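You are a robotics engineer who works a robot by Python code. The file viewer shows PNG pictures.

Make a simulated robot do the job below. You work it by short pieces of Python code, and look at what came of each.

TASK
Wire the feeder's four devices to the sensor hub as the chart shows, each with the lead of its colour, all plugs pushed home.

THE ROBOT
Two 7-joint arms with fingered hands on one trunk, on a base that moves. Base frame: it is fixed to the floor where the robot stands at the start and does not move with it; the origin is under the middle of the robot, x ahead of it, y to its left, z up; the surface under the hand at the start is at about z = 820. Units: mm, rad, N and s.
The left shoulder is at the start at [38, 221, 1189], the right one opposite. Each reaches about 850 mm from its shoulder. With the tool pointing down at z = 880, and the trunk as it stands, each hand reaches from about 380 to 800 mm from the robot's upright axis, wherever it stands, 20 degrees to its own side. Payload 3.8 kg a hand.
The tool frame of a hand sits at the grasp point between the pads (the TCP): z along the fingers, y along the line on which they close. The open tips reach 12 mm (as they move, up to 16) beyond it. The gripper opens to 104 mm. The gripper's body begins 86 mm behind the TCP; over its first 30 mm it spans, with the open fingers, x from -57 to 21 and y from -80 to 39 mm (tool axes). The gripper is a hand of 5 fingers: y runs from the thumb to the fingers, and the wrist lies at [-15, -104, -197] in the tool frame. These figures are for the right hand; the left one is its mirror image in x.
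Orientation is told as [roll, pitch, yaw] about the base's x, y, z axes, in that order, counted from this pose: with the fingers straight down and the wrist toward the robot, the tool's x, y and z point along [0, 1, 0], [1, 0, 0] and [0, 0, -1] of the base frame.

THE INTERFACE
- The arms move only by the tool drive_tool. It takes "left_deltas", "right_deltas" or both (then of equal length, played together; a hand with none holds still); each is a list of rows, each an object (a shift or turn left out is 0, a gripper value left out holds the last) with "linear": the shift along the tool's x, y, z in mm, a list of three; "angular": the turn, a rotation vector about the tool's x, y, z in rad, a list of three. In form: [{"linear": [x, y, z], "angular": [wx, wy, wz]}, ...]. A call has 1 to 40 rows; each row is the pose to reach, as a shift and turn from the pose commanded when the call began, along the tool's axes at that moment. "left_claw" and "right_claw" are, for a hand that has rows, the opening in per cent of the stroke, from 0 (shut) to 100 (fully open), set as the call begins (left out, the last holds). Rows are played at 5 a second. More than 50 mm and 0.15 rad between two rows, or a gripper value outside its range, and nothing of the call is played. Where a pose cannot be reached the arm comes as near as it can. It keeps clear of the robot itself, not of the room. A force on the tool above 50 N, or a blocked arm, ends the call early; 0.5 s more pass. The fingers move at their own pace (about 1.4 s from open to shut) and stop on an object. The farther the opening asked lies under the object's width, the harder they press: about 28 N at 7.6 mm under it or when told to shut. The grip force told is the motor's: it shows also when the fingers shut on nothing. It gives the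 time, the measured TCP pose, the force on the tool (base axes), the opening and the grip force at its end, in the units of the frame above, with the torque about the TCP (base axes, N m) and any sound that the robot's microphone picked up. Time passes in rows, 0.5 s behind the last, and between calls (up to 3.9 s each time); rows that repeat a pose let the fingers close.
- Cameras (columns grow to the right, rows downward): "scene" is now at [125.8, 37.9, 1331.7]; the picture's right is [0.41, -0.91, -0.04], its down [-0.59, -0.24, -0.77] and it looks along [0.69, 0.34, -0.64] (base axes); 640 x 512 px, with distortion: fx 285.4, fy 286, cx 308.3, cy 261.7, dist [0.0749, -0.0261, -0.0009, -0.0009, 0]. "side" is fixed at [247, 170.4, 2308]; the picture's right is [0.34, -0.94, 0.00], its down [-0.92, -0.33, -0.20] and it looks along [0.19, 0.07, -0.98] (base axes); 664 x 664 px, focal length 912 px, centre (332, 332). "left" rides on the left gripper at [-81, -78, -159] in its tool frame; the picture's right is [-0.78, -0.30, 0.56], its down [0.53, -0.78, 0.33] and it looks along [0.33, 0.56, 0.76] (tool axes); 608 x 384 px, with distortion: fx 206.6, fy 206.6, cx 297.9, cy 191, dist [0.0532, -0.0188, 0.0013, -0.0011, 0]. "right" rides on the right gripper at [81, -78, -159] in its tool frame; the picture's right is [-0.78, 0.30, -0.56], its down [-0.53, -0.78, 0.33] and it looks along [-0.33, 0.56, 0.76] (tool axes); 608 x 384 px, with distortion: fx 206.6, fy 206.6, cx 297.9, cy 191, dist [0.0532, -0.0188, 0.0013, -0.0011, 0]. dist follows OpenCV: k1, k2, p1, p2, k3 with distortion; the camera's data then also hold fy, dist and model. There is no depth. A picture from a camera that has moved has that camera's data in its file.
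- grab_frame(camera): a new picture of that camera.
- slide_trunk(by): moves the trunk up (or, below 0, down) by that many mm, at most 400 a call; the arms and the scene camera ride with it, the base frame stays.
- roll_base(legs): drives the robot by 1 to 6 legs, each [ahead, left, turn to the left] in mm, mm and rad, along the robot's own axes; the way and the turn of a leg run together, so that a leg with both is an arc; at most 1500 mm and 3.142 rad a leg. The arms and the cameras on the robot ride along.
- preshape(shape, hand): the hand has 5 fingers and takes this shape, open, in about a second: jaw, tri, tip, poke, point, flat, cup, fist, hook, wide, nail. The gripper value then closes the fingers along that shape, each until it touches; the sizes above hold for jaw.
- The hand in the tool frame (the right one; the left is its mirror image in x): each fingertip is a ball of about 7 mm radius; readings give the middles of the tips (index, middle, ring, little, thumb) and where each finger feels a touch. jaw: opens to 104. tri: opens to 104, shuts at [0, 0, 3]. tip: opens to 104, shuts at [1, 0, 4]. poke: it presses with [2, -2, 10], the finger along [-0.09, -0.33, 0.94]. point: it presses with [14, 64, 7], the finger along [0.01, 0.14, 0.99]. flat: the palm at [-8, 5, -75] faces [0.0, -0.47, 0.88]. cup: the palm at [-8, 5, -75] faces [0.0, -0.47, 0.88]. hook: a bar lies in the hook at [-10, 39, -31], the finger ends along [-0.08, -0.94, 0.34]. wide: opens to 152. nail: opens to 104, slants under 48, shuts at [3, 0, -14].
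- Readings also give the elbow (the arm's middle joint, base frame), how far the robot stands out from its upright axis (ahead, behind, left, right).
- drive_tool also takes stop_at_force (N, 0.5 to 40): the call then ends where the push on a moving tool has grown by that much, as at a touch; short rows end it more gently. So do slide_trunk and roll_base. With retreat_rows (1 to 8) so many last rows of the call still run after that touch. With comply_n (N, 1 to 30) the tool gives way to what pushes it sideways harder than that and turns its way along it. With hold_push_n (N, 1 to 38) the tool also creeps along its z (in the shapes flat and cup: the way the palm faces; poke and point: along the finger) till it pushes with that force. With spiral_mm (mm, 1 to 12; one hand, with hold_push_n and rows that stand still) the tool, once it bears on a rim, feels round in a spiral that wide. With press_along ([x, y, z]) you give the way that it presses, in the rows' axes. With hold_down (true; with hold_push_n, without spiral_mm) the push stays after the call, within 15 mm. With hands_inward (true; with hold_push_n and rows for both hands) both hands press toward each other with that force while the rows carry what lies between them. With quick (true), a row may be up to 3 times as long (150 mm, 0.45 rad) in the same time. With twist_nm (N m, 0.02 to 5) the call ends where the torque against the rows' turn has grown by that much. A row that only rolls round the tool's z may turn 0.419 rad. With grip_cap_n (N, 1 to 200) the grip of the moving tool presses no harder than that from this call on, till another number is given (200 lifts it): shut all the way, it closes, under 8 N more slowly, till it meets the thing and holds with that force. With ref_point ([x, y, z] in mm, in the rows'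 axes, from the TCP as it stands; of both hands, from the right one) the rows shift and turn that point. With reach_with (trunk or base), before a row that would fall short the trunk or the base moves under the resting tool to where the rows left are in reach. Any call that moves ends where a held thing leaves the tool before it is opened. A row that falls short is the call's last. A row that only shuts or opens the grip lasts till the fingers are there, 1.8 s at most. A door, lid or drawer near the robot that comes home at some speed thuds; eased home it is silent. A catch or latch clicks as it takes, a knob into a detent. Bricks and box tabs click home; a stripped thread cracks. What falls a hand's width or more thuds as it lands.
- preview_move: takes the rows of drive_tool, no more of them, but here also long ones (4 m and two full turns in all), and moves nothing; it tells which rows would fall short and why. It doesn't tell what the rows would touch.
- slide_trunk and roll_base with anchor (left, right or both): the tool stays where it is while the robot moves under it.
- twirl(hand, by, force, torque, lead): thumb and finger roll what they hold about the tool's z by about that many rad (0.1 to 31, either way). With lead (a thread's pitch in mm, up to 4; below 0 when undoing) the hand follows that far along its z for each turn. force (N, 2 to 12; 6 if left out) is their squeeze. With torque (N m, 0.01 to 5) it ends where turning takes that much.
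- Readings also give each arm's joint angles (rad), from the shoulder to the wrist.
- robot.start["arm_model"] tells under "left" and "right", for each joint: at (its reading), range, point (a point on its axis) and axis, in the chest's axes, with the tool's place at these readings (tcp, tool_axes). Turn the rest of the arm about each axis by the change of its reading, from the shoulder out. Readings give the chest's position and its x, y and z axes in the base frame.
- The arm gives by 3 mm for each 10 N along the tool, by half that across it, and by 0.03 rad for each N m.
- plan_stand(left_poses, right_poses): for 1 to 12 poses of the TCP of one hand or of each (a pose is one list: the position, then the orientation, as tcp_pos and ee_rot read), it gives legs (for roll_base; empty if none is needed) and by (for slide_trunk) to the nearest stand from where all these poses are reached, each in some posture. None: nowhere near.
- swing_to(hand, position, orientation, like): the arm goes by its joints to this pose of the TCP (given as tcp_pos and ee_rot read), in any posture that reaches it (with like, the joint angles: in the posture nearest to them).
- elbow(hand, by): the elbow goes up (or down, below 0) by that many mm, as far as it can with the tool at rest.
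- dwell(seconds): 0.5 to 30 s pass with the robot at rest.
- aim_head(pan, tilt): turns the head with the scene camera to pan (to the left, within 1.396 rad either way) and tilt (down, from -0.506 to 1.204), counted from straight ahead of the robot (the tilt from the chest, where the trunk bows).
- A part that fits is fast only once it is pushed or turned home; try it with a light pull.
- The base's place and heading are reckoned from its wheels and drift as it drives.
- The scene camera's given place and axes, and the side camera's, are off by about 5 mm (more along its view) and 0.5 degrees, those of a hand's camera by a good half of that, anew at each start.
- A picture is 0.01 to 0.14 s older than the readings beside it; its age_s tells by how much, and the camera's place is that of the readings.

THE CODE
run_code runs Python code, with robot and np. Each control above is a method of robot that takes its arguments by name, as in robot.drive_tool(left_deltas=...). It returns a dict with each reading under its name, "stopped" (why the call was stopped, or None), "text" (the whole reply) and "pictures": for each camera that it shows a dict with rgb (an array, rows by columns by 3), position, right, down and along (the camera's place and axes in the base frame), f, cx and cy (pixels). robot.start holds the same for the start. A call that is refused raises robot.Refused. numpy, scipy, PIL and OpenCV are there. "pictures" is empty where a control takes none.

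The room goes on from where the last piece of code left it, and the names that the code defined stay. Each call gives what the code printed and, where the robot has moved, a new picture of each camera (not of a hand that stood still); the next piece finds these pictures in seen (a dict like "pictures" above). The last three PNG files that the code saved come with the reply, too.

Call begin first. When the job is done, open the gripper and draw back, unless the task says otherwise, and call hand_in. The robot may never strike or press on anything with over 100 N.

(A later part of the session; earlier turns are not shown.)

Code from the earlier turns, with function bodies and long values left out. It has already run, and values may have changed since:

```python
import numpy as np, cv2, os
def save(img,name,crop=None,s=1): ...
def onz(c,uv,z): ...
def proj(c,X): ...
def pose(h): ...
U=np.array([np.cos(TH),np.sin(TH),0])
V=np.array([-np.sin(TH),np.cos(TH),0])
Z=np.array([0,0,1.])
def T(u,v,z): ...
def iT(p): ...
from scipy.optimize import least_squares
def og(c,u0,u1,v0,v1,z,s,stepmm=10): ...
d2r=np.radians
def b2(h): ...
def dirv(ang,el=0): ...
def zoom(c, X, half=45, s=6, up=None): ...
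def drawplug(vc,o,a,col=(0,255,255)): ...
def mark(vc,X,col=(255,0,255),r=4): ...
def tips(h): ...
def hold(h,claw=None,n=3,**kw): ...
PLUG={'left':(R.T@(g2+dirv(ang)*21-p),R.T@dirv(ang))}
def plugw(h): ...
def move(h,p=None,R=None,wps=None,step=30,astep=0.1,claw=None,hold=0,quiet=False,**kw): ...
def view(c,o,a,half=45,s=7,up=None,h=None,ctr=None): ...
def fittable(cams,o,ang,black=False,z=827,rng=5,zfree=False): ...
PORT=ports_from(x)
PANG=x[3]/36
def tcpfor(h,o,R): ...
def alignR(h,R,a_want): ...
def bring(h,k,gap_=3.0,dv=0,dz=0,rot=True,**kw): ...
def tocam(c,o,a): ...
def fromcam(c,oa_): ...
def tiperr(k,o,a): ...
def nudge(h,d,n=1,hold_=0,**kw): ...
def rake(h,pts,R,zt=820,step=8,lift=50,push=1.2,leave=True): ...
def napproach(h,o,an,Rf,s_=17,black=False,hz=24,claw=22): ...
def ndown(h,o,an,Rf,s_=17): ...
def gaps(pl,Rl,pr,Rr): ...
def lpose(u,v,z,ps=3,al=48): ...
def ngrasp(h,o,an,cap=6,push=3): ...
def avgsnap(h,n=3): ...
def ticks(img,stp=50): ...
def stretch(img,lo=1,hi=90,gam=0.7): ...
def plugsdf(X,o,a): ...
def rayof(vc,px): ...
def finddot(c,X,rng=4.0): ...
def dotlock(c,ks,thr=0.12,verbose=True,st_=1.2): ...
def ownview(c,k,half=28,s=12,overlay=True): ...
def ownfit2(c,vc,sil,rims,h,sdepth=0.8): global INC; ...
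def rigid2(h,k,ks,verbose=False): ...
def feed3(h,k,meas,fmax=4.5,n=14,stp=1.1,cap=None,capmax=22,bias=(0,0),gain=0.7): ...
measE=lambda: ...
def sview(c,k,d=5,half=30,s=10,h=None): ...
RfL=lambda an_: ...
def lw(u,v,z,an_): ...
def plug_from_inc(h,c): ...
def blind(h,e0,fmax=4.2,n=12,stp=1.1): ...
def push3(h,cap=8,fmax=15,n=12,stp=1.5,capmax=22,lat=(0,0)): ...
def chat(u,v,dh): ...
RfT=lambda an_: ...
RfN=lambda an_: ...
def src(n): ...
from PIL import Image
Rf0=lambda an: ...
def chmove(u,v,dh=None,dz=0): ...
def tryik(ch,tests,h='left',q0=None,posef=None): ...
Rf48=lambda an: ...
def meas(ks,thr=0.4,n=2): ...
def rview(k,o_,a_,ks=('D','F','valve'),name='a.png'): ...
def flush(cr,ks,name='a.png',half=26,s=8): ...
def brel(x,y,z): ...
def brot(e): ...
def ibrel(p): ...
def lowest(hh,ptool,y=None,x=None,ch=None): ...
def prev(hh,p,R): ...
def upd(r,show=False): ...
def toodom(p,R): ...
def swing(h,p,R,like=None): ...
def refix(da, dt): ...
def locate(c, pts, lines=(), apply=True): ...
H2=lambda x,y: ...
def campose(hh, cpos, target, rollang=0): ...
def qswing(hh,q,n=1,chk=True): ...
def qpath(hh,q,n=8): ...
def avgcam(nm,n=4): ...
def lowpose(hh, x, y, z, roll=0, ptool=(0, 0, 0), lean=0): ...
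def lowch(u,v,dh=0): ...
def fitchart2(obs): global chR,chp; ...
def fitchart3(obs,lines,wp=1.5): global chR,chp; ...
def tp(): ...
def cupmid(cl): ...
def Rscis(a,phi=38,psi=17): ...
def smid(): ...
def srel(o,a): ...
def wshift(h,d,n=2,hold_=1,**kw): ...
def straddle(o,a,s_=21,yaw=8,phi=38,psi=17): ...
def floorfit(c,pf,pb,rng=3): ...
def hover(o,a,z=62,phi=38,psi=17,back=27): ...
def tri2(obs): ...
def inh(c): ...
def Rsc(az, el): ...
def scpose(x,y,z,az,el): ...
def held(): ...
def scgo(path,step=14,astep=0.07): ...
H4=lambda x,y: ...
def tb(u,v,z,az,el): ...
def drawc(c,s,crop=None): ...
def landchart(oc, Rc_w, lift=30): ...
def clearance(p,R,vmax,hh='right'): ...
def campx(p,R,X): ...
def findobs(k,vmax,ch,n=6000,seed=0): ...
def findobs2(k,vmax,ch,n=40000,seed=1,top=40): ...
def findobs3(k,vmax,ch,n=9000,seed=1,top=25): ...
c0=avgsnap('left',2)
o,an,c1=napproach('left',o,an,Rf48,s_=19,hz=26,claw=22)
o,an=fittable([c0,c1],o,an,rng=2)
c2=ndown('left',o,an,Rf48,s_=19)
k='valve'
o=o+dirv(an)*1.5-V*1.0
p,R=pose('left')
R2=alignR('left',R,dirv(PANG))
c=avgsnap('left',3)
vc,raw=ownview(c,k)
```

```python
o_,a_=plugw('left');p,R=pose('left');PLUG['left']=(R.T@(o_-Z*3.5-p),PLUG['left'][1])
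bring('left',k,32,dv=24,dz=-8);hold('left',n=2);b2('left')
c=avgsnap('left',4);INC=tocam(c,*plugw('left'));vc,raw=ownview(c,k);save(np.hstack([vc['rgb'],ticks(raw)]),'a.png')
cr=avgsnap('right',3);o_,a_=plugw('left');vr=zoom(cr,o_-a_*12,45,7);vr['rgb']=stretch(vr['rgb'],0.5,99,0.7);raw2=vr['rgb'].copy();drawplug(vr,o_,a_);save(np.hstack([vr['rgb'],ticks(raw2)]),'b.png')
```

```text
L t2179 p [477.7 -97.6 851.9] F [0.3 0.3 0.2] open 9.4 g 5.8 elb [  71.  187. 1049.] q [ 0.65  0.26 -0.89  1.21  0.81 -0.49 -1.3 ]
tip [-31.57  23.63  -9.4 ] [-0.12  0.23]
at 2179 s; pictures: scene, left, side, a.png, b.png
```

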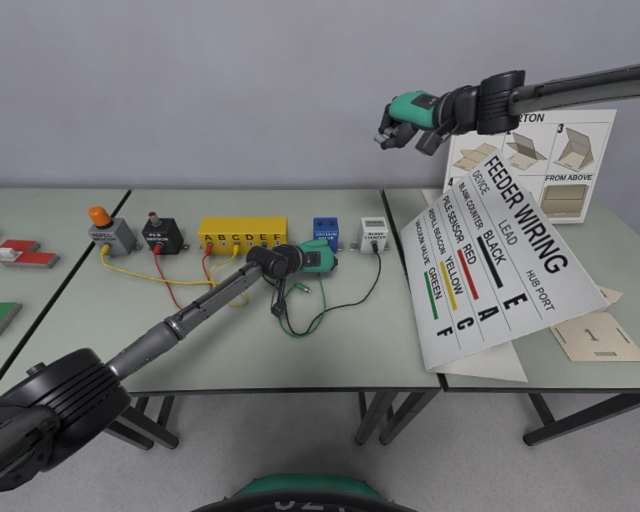

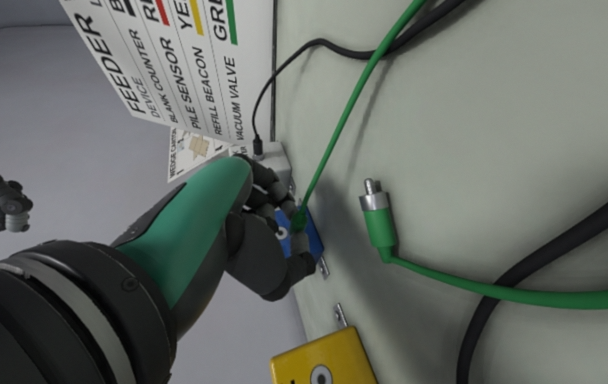

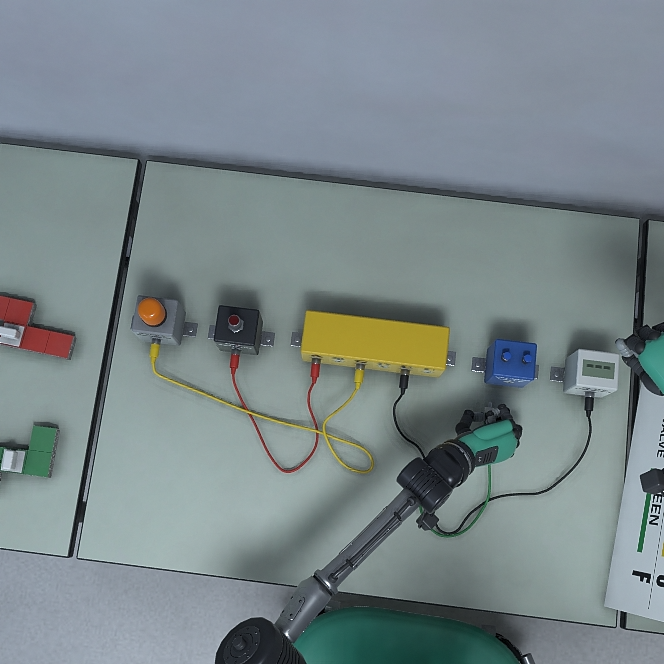

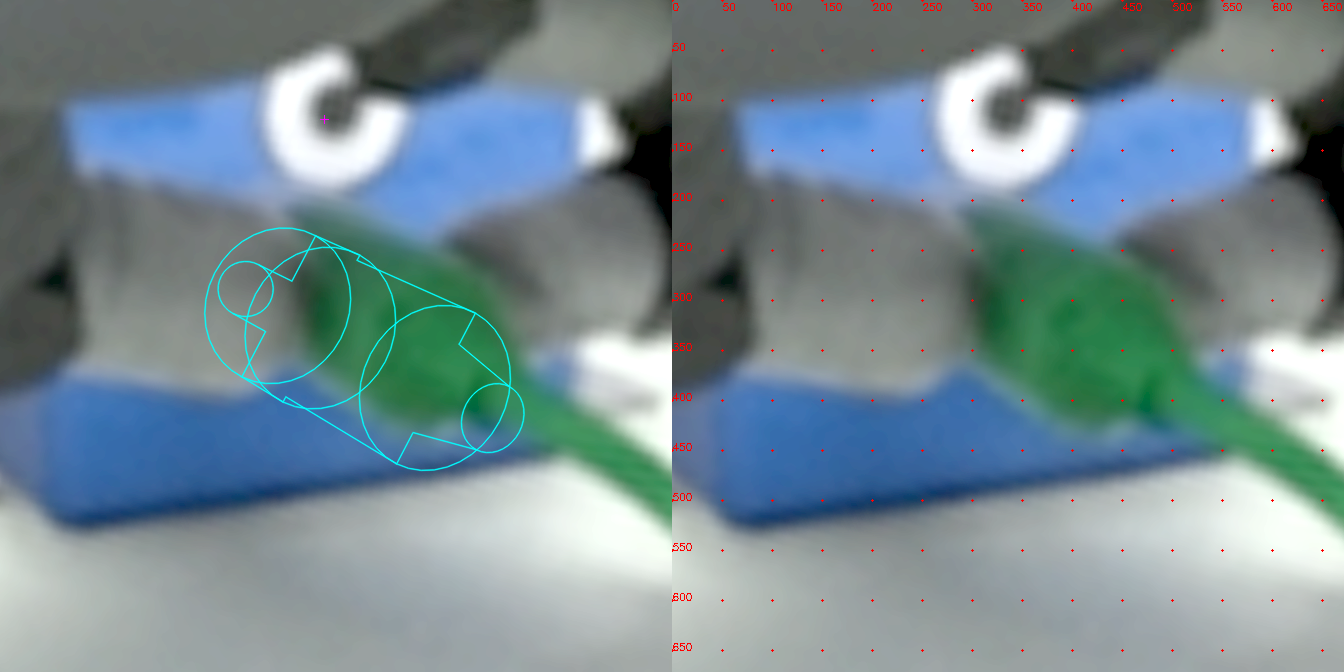

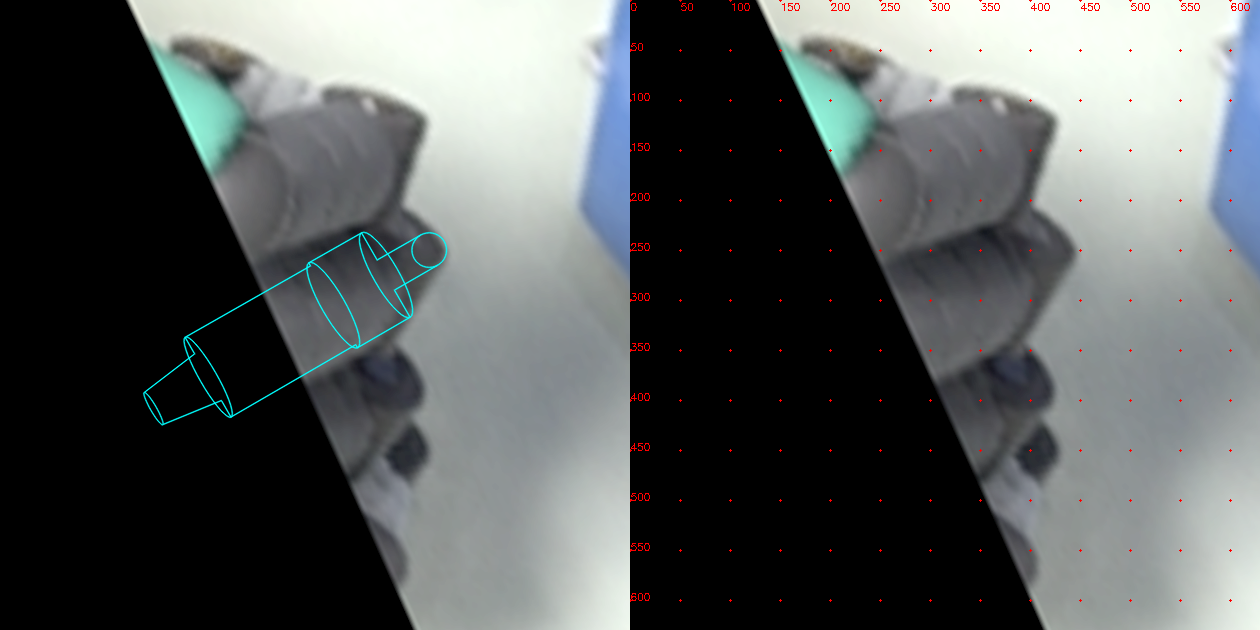

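```python
o_,a_=ownfit2(c,vc,[(335,205),(380,222),(428,241),(322,382),(355,406),(385,421)],[((428,431),-30,6.5),((517,345),-30,6.5),((492,287),-30,6.5),((300,203),-9,6.5)],'left',sdepth=1.0)
plug_from_inc('left',c)
vc,raw=ownview(c,k,half=24,s=14)
g_=raw.astype(float);gi=np.clip(128+(g_[...,1]-g_[...,2])*2.0,0,255).astype(np.uint8)
save(np.hstack([vc['rgb'],ticks(np.dstack([gi]*3))]),'a.png')
```

```text
x [0.56 0.3  3.45] [7.  5.6] res [-0.3  0.5  0.8  0.1  0.4  0.2  0.3  0.4  0.1  0.1]
inhand [11.4 -3.2 -0.9] [ 0.74 -0.12  0.67] s 19.2 off [-0.6  0.9  0.9]
tip [-31.32  27.12  -3.4 ] [6.88 5.76]
at 2179 s; pictures: a.png
```

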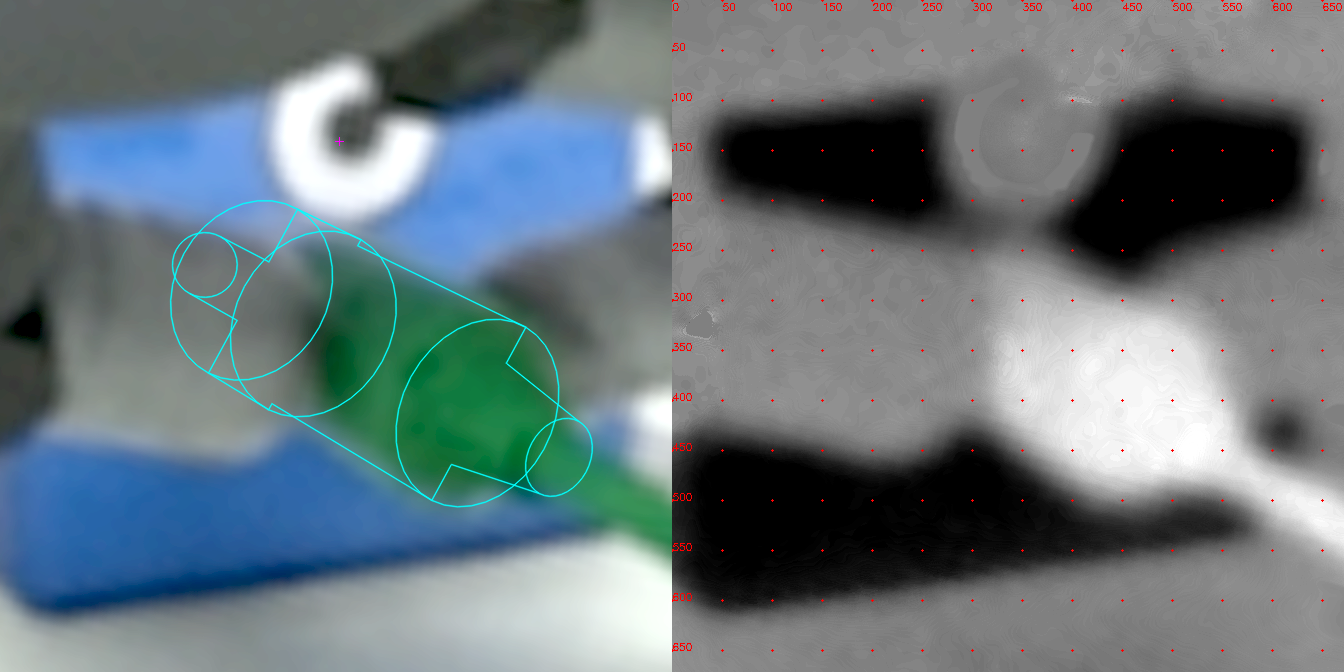

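```python
c2=avgcam('side',5)
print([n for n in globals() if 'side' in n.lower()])
o_,a_=fromcam(c,INC)
vs=zoom(c2,(o_+PORT[k])/2,60,6);vs['rgb']=stretch(vs['rgb'],0.5,99.5,0.8);raw2=vs['rgb'].copy();drawplug(vs,o_,a_);mark(vs,PORT[k]);mark(vs,tips('left')[[0,4]],(255,255,0))
save(np.hstack([vs['rgb'],ticks(raw2)]),'a.png')
```

```text
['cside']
at 2179 s; pictures: a.png
```

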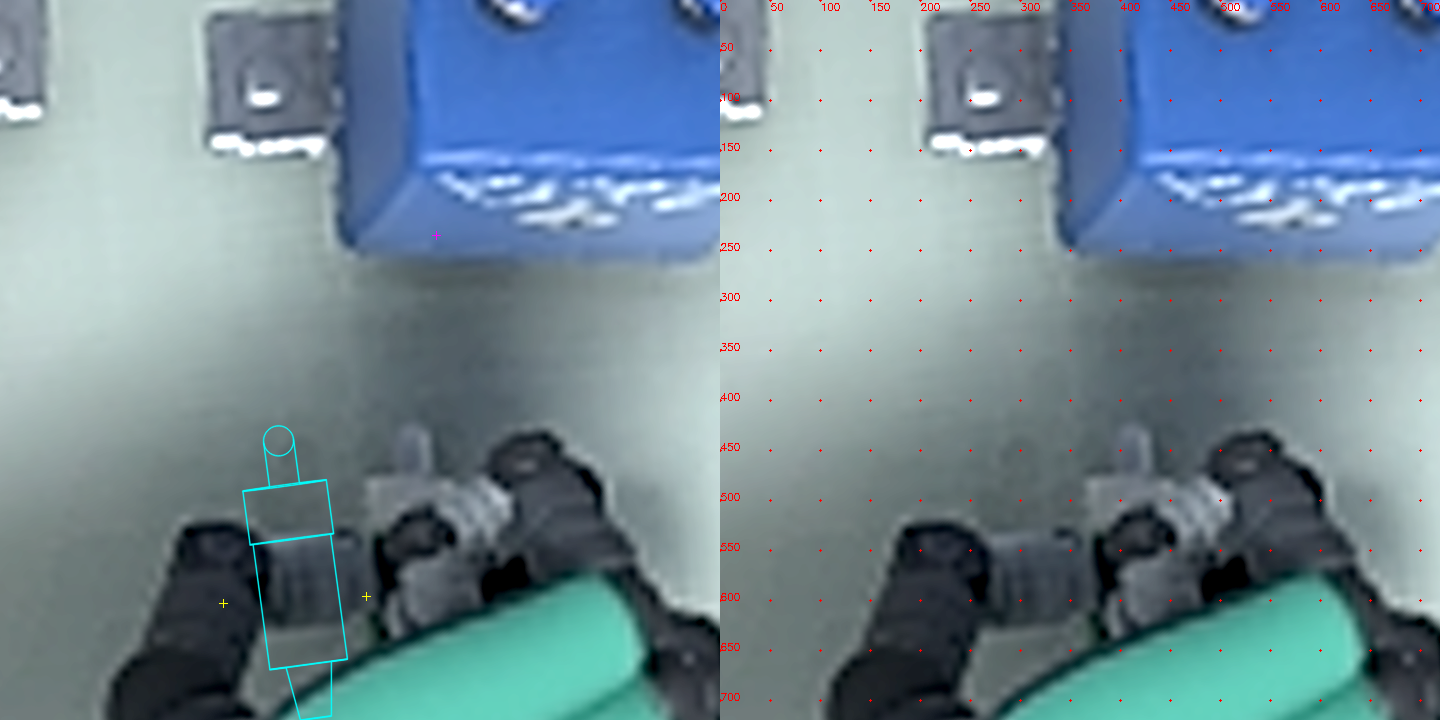

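```python
def ownfit3(c,vc,sil,rims,extra,h,sdepth=2.0,grow=0.25):
    # extra: (virtual cam, pixel, distance along the plug axis, sigma in mm)
    global INC
    o,a=fromcam(c,INC);e1=np.cross(Z,a);e1/=np.linalg.norm(e1);e2=np.cross(a,e1);ctr=o-a*19;th=np.linspace(0,2*np.pi,360);cp=vc['position'];D=np.linalg.norm(ctr-cp);w=(ctr-cp)/D
    def pose_(x):
        a2=a+x[3]*e1+x[4]*e2;a2/=np.linalg.norm(a2);return ctr+x[:3]+a2*19,a2
    def f(x):
        o2,a2=pose_(x);r=[[x[:3]@w/sdepth],x[:3]/4,x[3:5]/0.3];b1=np.cross(a2,e2);b1/=np.linalg.norm(b1);b2_=np.cross(a2,b1)
        for px in sil: r.append([(plugsdf(cp+np.arange(D-40,D+40,0.1)[:,None]*rayof(vc,px),o2,a2).min()-grow)/0.3])
        for px,s0,R0_ in rims:
            C=o2+a2*s0+(R0_+grow)*(np.cos(th)[:,None]*b1+np.sin(th)[:,None]*b2_)-cp;d=rayof(vc,px);r.append([np.linalg.norm(C-(C@d)[:,None]*d,axis=1).min()/0.3])
        for v_,px,s0,sg in extra:
            X=o2+a2*s0;r.append((proj(v_,X)-np.array(px))*np.linalg.norm(X-v_['position'])/v_['f']/sg)
        return np.concatenate(r)
    s=least_squares(f,np.zeros(5),loss='soft_l1',x_scale=[1,1,1,.05,.05],jac='3-point');print('x',iT(s.x[:3]).round(2),np.degrees(s.x[3:]).round(1),'res',(s.fun[6:]*0.3).round(1))
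    o2,a2=pose_(s.x);INC=tocam(c,o2,a2);return o2,a2
def shiftcam(v_,X,px):
    v_=dict(v_);d=np.array(px)-proj(v_,X);v_['cx']+=d[0];v_['cy']+=d[1];return v_
cd=dotlock(c,['valve','F','D'],thr=0.3)
vc2=zoom(cd,fromcam(cd,INC)[0]-fromcam(cd,INC)[1]*12,24,14)
vs2=shiftcam(vs,PORT[k],(567,217))
o_,a_=ownfit3(cd,vc2,[(370,243),(420,262),(470,283),(315,440),(360,470),(400,492)],[((450,507),-30,6.5),((560,400),-30,6.5),((535,335),-30,6.5),((320,240),-9,6.5)],[(vs2,(415,441),7.5,0.5),(vs2,(412,480),0,0.6)],'left')
plug_from_inc('left',cd)
vc,raw=ownview(cd,k,half=24,s=14);vs2['rgb']=raw2.copy();drawplug(vs2,o_,a_)
save(np.hstack([vc['rgb'],vs2['rgb'][:672]]),'a.png')
```

```text
left dots {'valve': 0.97, 'F': 1.12, 'D': -0.0} [-1.9  1.8  0. ] res 0.20
x [-1.14  0.3   0.14] [-6.6 -3.2] res [-0.3  0.6  0.8  0.4  0.4  0.1  0.1  0.3  0.   0.2 -0.2 -0.2  0.2  0.3]
inhand [ 8.8 -3.4 -2.3] [ 0.7  -0.01  0.71] s 16.4 off [-0.6 -1.5  0.6]
tip [-33.98  26.49  -4.84] [0.35 2.54]
at 2179 s; pictures: a.png
```

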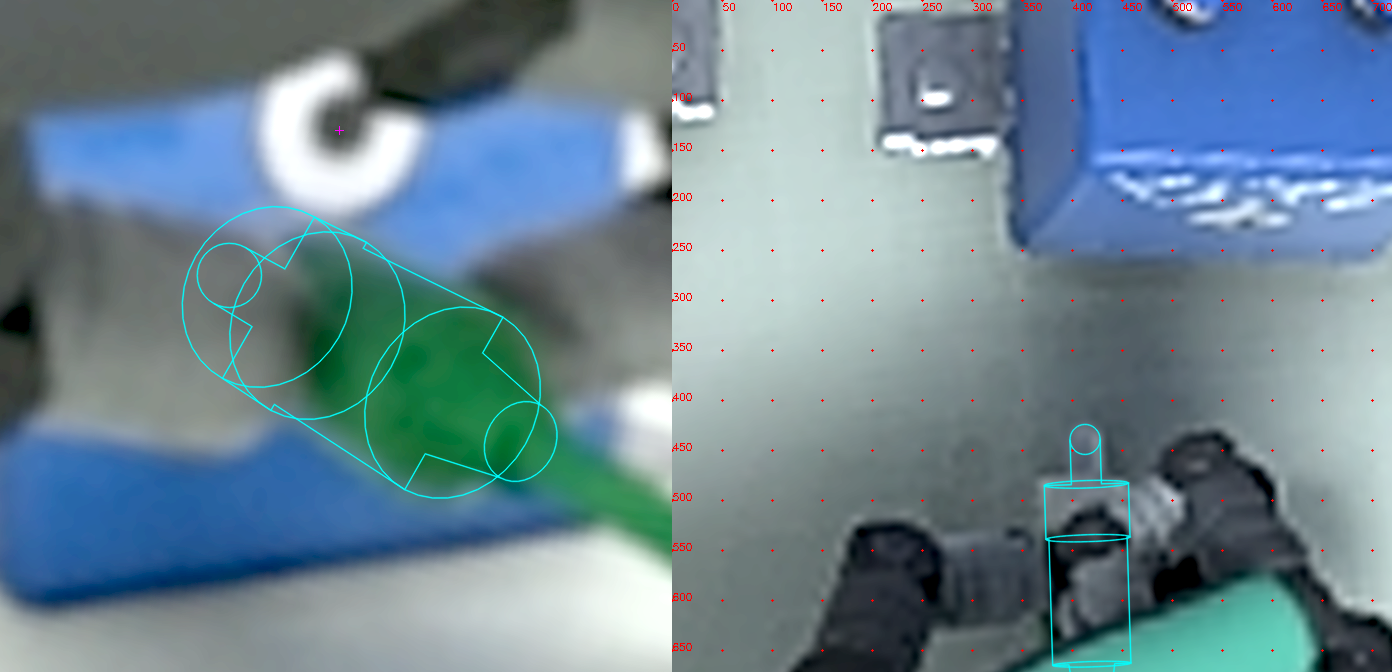

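```python
crd=dotlock(cr,['valve','F','D','B'],thr=0.3)
n_=dirv(PANG)
def prel(X): d=X-o_;return np.array([d@n_,d@np.cross(Z,n_),d[2]]).round(1)
print('tips rel collar',[prel(t).tolist() for t in tips('left')])
vr=zoom(crd,o_+Z*20,45,8);vr['rgb']=stretch(vr['rgb'],0.5,99,0.7)
for px,col in (((528,433),(255,0,255)),((420,512),(255,255,0))):
    for z in range(870,925,10):
        X=onz(vs2,px,z);mark(vr,X,col);q=proj(vr,X);cv2.putText(vr['rgb'],str(z),(int(q[0])+4,int(q[1])),0,0.4,col,1)
    print([prel(onz(vs2,px,z)).tolist() for z in (880,890,900,910)])
save(vr['rgb'],'a.png')
```

```text
right dots {'valve': 0.88, 'F': 0.55, 'D': 0.42, 'B': 0.33} [0.4 0.  0.5] res 0.10
tips rel collar [[-15.9, -13.7, -0.6], [-41.5, -0.5, 37.3], [-36.0, 1.3, 53.1], [-31.0, 3.0, 66.5], [-16.9, 10.6, 0.9]]
[[5.5, -16.3, 20.0], [4.1, -14.7, 30.0], [2.7, -13.1, 40.0], [1.3, -11.5, 50.0]]
[[-7.4, 2.1, 20.0], [-8.7, 3.5, 30.0], [-10.0, 5.0, 40.0], [-11.4, 6.5, 50.0]]
at 2179 s; pictures: a.png
```

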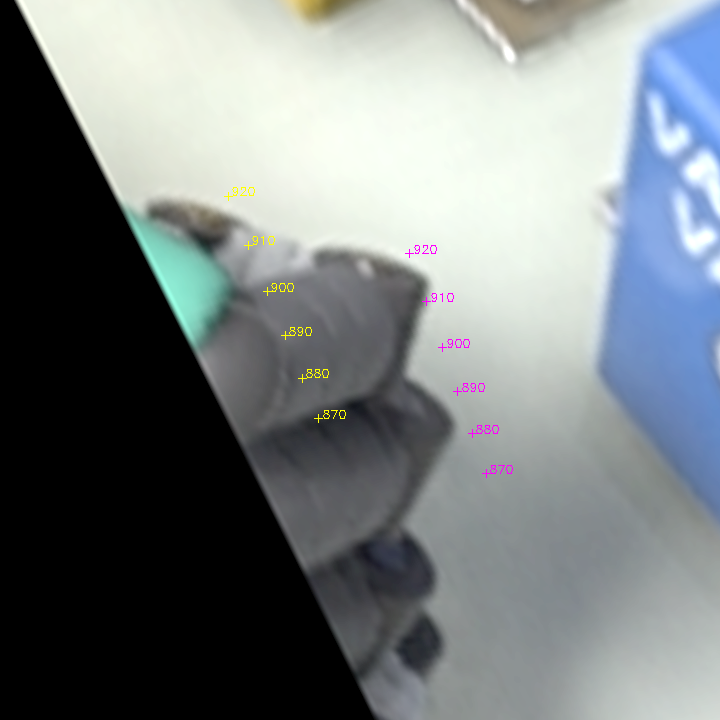

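```python
p,R=pose('left');R2=Rf48(d2r(0));oT=T(440,-150,827)
move('left',tcpfor('left',oT+Z*14,R2),R2,step=8,astep=0.05,quiet=True)
move('left',tcpfor('left',oT-Z*4,R2),R2,step=1.5,stop_at_force=2.0)
oP,aP=plugw('left');print(iT(oP),iT(aP))
hold('left',claw=21,n=4)
c1=avgsnap('left',2)
wshift('left',Z*2,n=1);wshift('left',-dirv(0)*6,n=2)
c2=avgsnap('left',2);c3=avgcam('side',3)
vs=zoom(c3,oP-aP*15,45,7);vs['rgb']=stretch(vs['rgb'],0.5,99.5,0.8)
an=np.arctan2(iT(aP)[1],iT(aP)[0]);oP[2]=827
save(np.hstack([view(c_,oP,dirv(an),half=45,s=7,h='left')['rgb'] for c_ in (c2,)]+[vs['rgb']]),'a.png');print([iT(t).round(1) for t in tips('left')[[0,4]]])
```

```text
STOPPED: stopped in row 12 (left hand): the force on the tool changed by as much as was asked; the commanded pose now lies on the row's line, as far along as the tool got
L t2184 p [ 435.9 -153.7  821. ] F [ 0.1 -0.1  0.6] open 10.0 g 5.5 elb [  48.  157. 1030.] q [ 0.56  0.15 -0.91  1.2   0.6  -0.45 -1.19]
[ 440.15 -150.28  829.1 ] [1.   0.01 0.04]
[array([ 417. , -171.8,  829.7]), array([ 415.8, -134.3,  830.2])]
at 2187 s; pictures: scene, left, side, a.png
```

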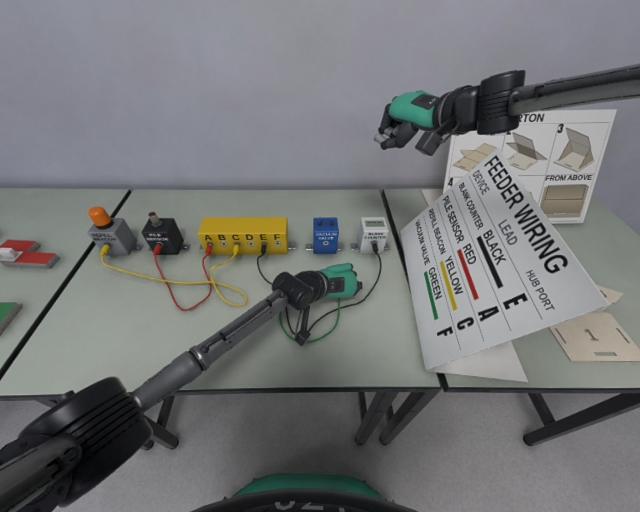

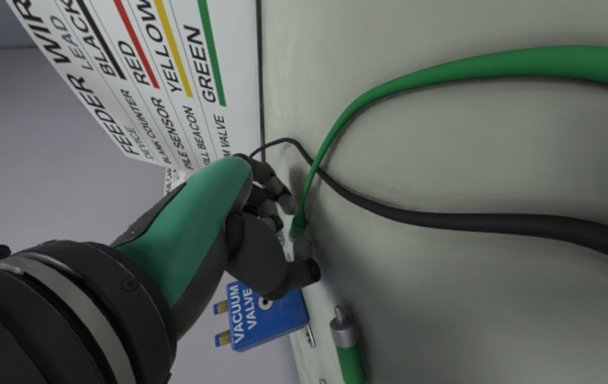

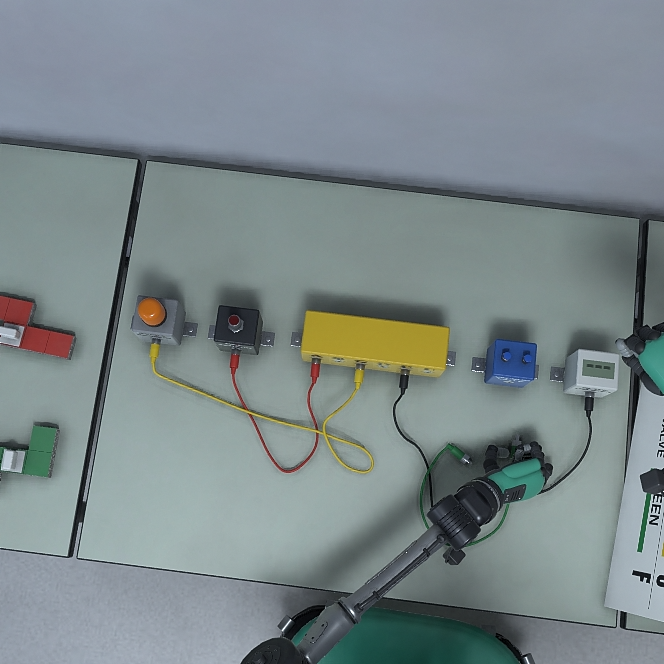

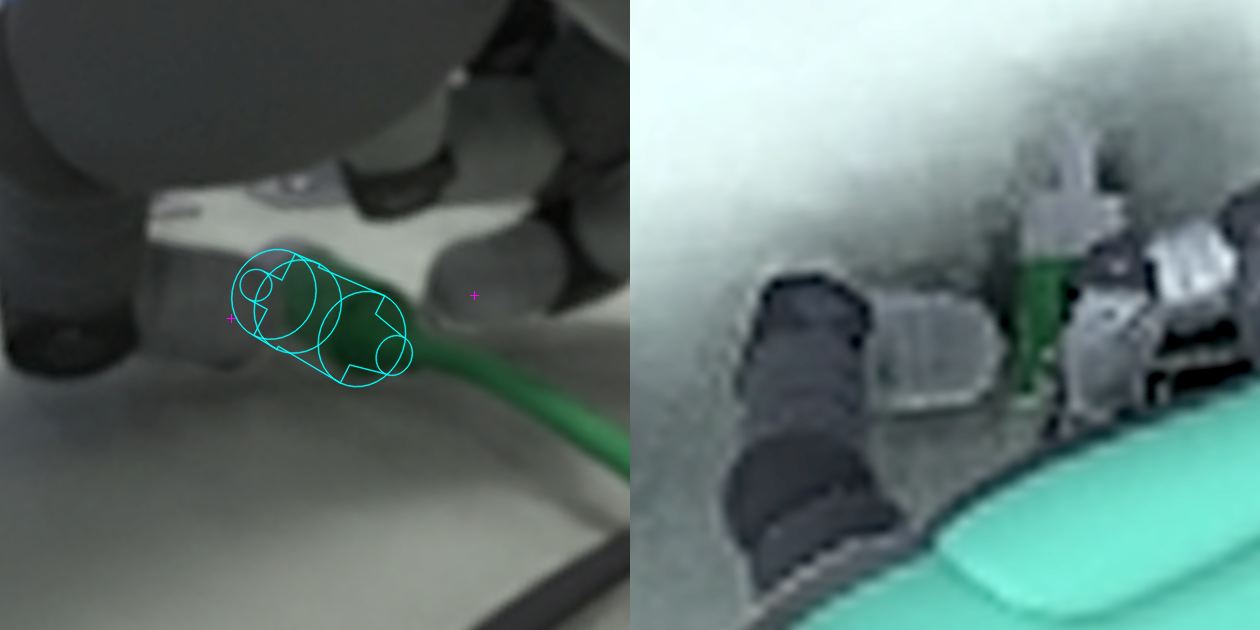

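```python
wshift('left',-Z*6+V*1.5+U*0.5,n=5,hold_=0,stop_at_force=2.0)
ngrasp('left',oP,an,cap=12)
p,R=pose('left');move('left',p+Z*20,R,step=5,quiet=True)
bring('left',k,30,dv=22,dz=-8);hold('left',n=3);b2('left')
def twoview(ks,half=24,s=14):
    global vc,vs,raw,raw2,cd
    cd=dotlock(avgsnap('left',4),ks,thr=0.3);c2=avgcam('side',4)
    return cd,c2
def showtwo(cd,c2):
    global vc,vs,raw,raw2
    vc,raw=ownview(cd,k,half=24,s=14);o_,a_=fromcam(cd,INC)
    vs=zoom(c2,(o_+PORT[k])/2-V*20,48,7);vs['rgb']=stretch(vs['rgb'],0.5,99.5,0.8);raw2=vs['rgb'].copy()
    if SOCK.get(k) is not None:
        vs=shiftcam(vs,PORT[k],proj(vs,onz(c2,SOCK[k],865)))
    drawplug(vs,o_,a_);mark(vs,PORT[k])
    save(np.hstack([vc['rgb'],ticks(raw)]),'a.png');save(np.hstack([vs['rgb'],ticks(raw2)]),'b.png')
SOCK={}
vs0=zoom(c2_:=avgcam('side',2),(o_+PORT[k])/2,60,6)
cd,c2=twoview(['valve','F','D'])
INC=tocam(cd,*plugw('left'));showtwo(cd,c2)
```

```text
STOPPED: stopped in row 5 (left hand): the force on the tool changed by as much as was asked; the commanded pose now lies on the row's line, as far along as the tool got
grasp s=24.8 open 9.8 g 12.0 [[-2.6, 5.6, -9.6], None, None, None, [-0.5, -8.2, -11.0]] [[-4.5, 10.9, -14.1], [-2.6, -12.3, -15.8]] [array([ 415.3, -164.6,  827.2]), array([ 415.4, -141.4,  829.7])]
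L t2196 p [472.9 -98.  849.6] F [ 0.5  0.5 -0.3] open 8.7 g 5.2 elb [  70.  191. 1050.] q [ 0.65  0.27 -0.91  1.22  0.81 -0.48 -1.28]
left dots {'valve': 0.77, 'F': 1.18, 'D': -0.0} [-2.2  2.8  1.6] res 0.25
tip [-31.66  23.3   -8.29] [-0.24 -0.23]
at 2196 s; pictures: scene, left, side, a.png, b.png
```

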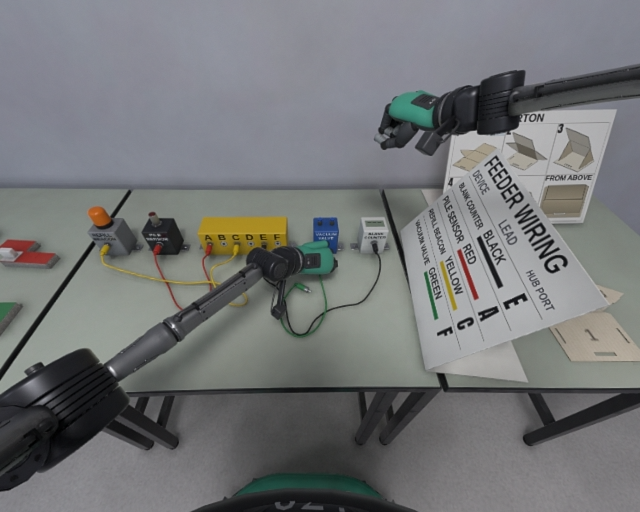

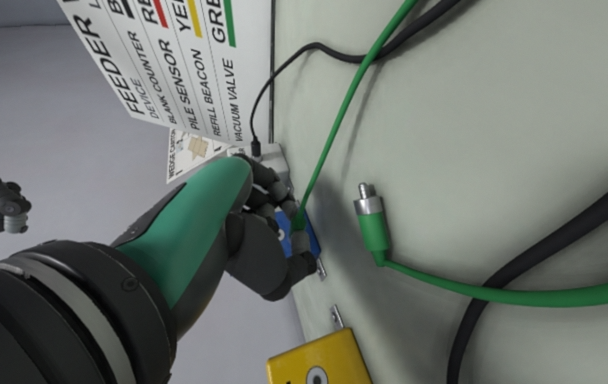

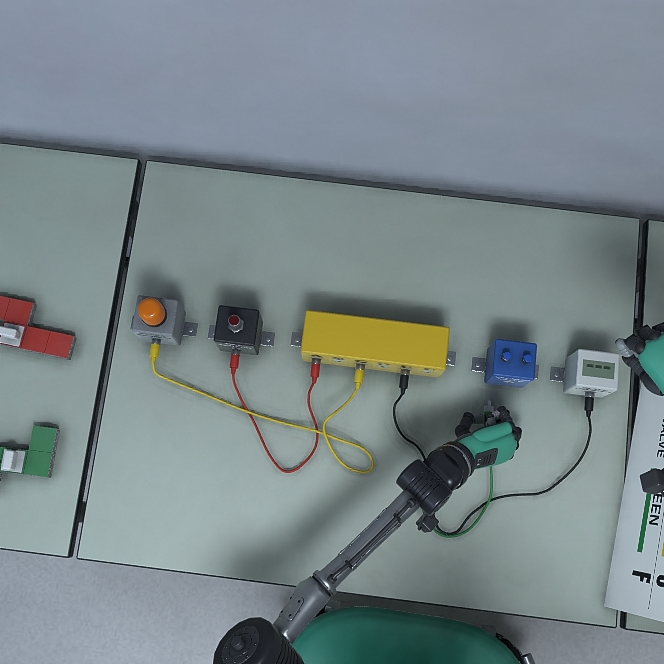

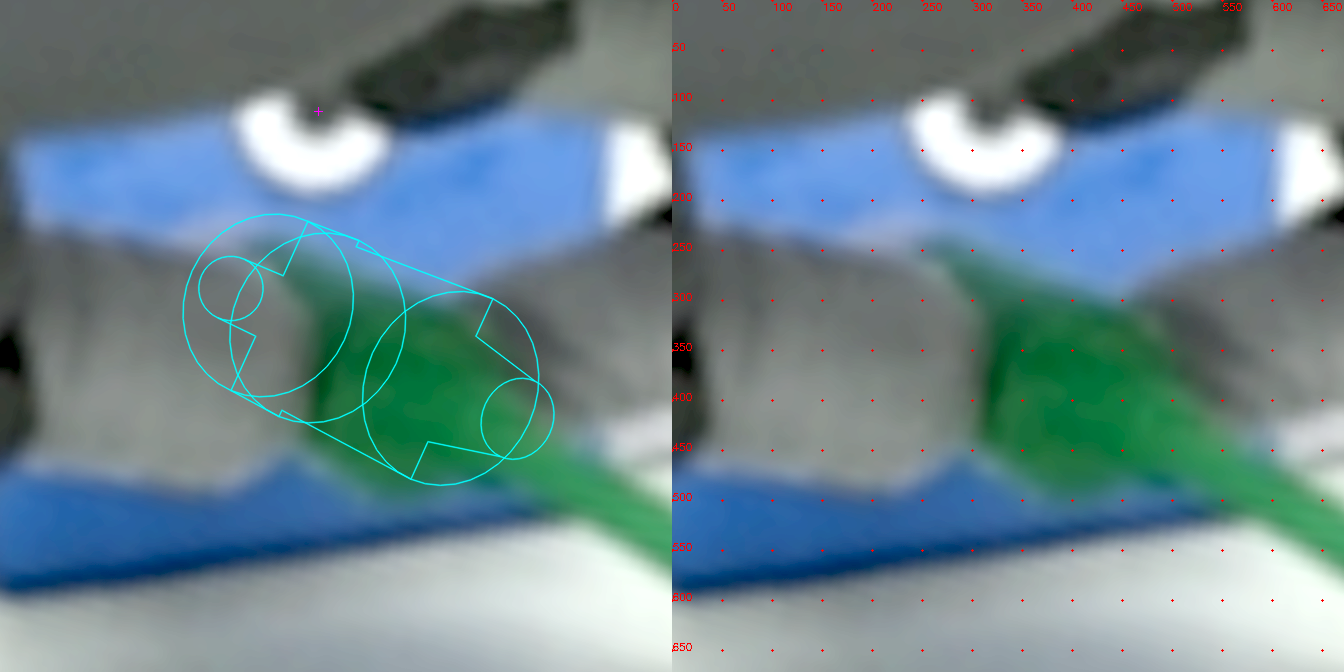

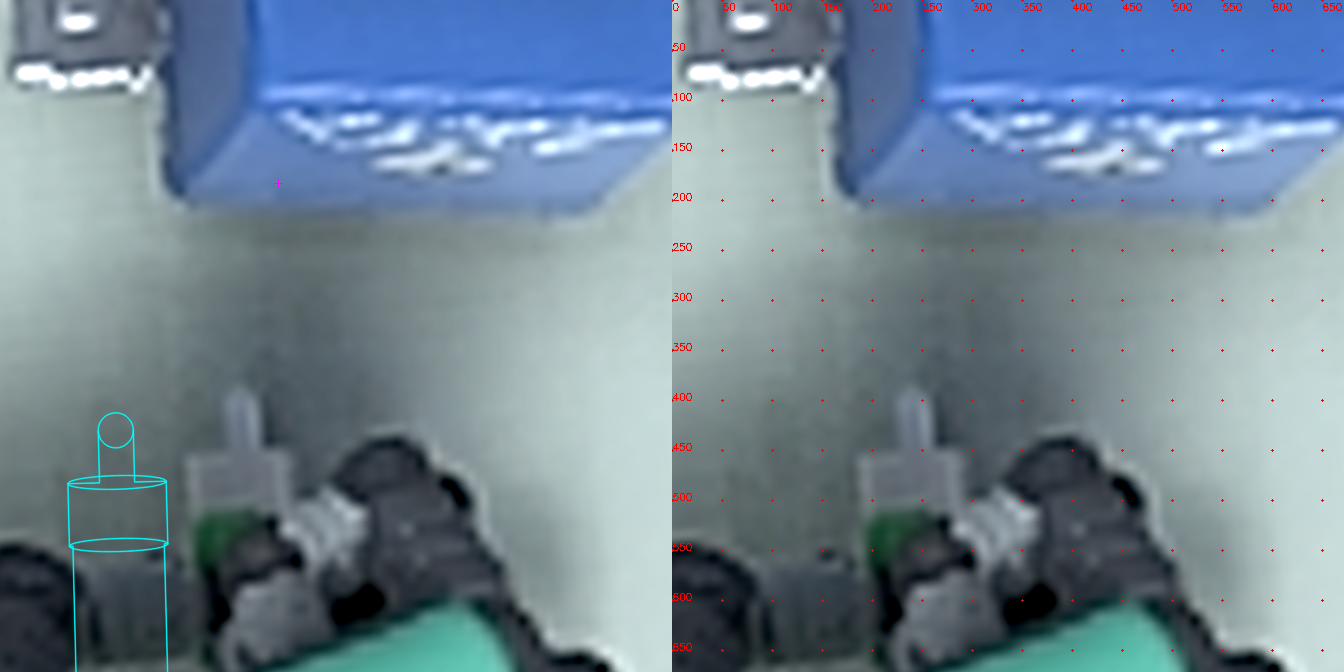

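```python
SOCK[k]=proj(c2,onz(vs,(436,163),865));vs2=shiftcam(vs,PORT[k],(436,163))
o_,a_=ownfit3(cd,vc,[(300,243),(350,268),(410,291),(315,463),(350,487)],[((400,503),-30,6.5),((488,345),-30,6.5),((255,235),-9,6.5)],[(vs2,(241,405),7.5,0.5),(vs2,(239,457),0,0.5),(vs2,(239,518),-9,0.7)],'left',sdepth=3)
plug_from_inc('left',cd);showtwo(cd,c2);im0=np.array(Image.open('a.png'))[:,:672]
bring('left',k,12,dz=-7);hold('left',n=3);b2('left')
cd,c2=twoview(['valve','F','D']);showtwo(cd,c2);save(im0,'c.png')
```

```text
x [ 0.65  3.55 -0.35] [4.2 2.3] res [-0.3 -0.1 -0.  -0.3 -0.   0.1  0.   0.4 -0.5 -0.   0.1 -0.   0.4  0.1]
inhand [13.8 -5.6  3.7] [ 0.7  -0.07  0.71] s 25.1 off [ 0.3 -2.6 -0.5]
tip [-30.98  28.75  -7.6 ] [3.93 2.04]
L t2199 p [ 492.8 -125.4  851. ] F [ 0.1 -0.1 -0.3] open 9.5 g 5.5 elb [  96.  164. 1068.] q [ 0.77  0.17 -0.96  1.02  1.03 -0.48 -1.47]
left dots {'valve': 1.39, 'F': -0.0, 'D': -0.0} [0.9 2.  0.4] res 0.09
tip [-9.16 -1.81 -7.36] [0.36 0.18]
at 2199 s; pictures: scene, left, side, a.png, b.png, c.png
```

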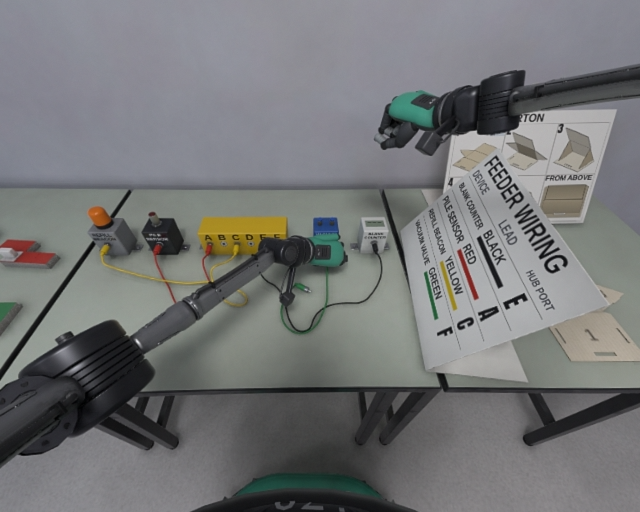

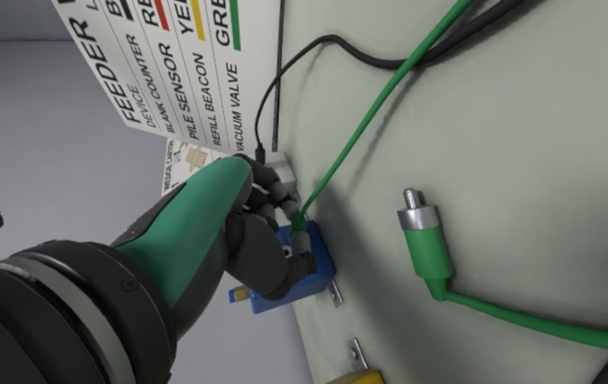

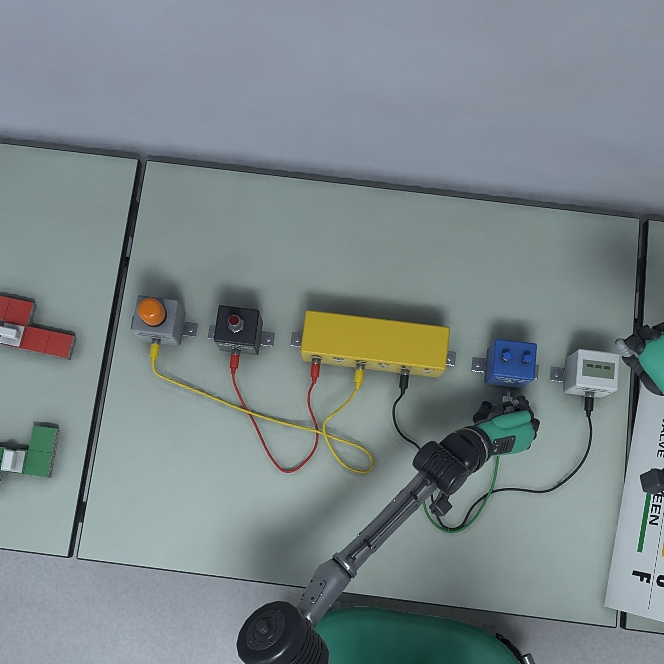

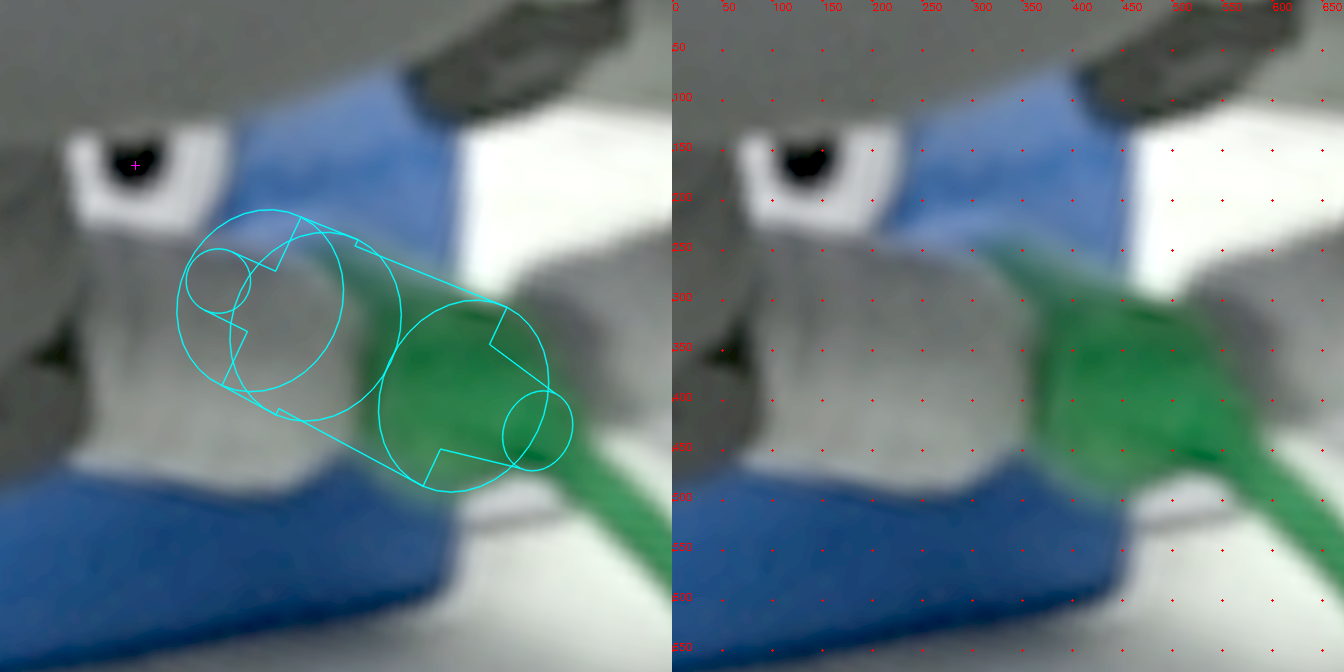

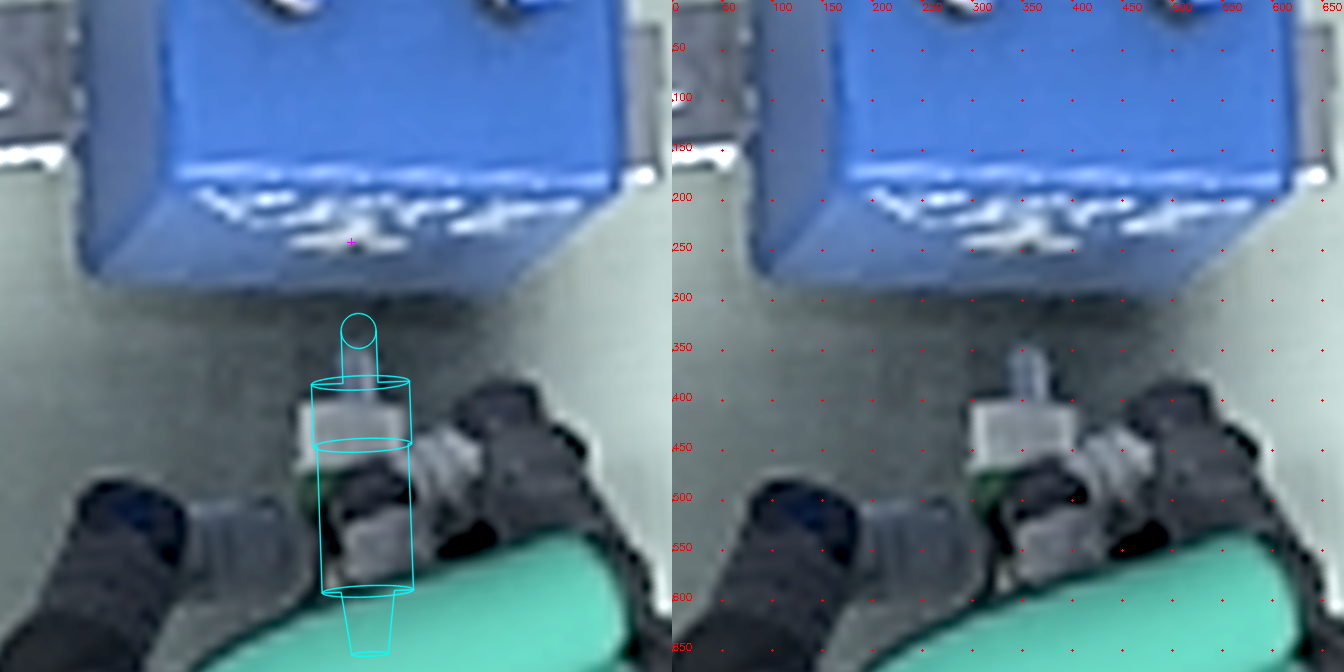

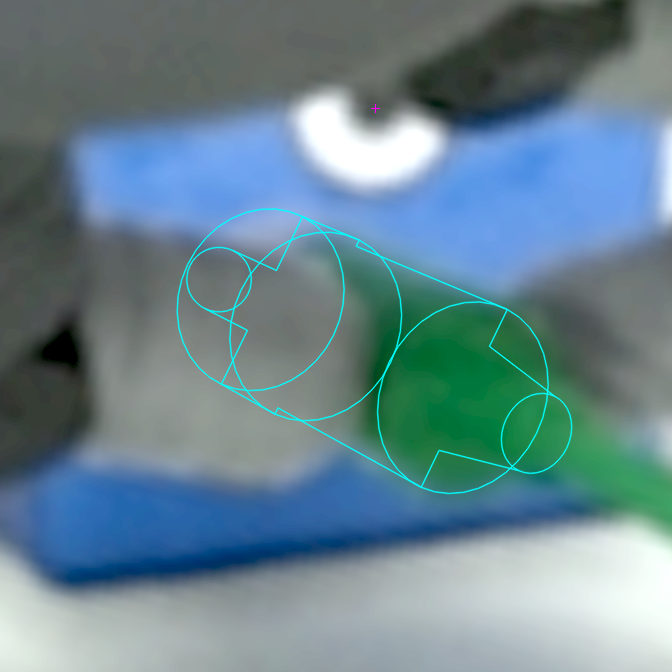

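```python
o_,a_=ownfit3(cd,vc,[(360,243),(410,263),(460,285),(365,470),(400,495)],[((445,507),-30,6.5),((548,345),-30,6.5),((312,240),-9,6.5)],[(vs,(357,361),7.5,0.4),(vs,(352,405),0,0.4),(vs,(351,468),-9,0.6)],'left',sdepth=5)
plug_from_inc('left',cd);e,a=tiperr(k,o_,a_);print(e,a)
nudge('left',(-5.5-e[0],-e[1],-e[2]),3,3)
cd,c2=twoview(['valve','F','D']);showtwo(cd,c2)
```

```text
x [-3.78  1.66  0.58] [-2.2 -0. ] res [-0.4  0.2  0.2  0.1  0.3  0.   0.2  0.1 -0.3 -0.6  0.2  0.3  0.2  0.2]
inhand [12.8 -5.2  2.7] [ 0.7  -0.03  0.72] s 24.1 off [ 0.  -3.1 -0.2]
[-12.9   -1.03  -6.8 ] [-1.8   0.15]
  t2200 p [ 500.7 -125.6  857.8] F [-0.1 -0.  -0.4] open 9.5 g 5.5 [[-2.9, 4.9, -12.5], None, None, None, [-2.6, -8.4, -14.2]]
left dots {'valve': 0.33, 'F': -0.0, 'D': -0.0} [ 0.3  2.  -2.5] res 0.13
tip [-6.25  0.66 -2.5 ] [-1.69  0.12]
at 2200 s; pictures: scene, left, side, a.png, b.png
```

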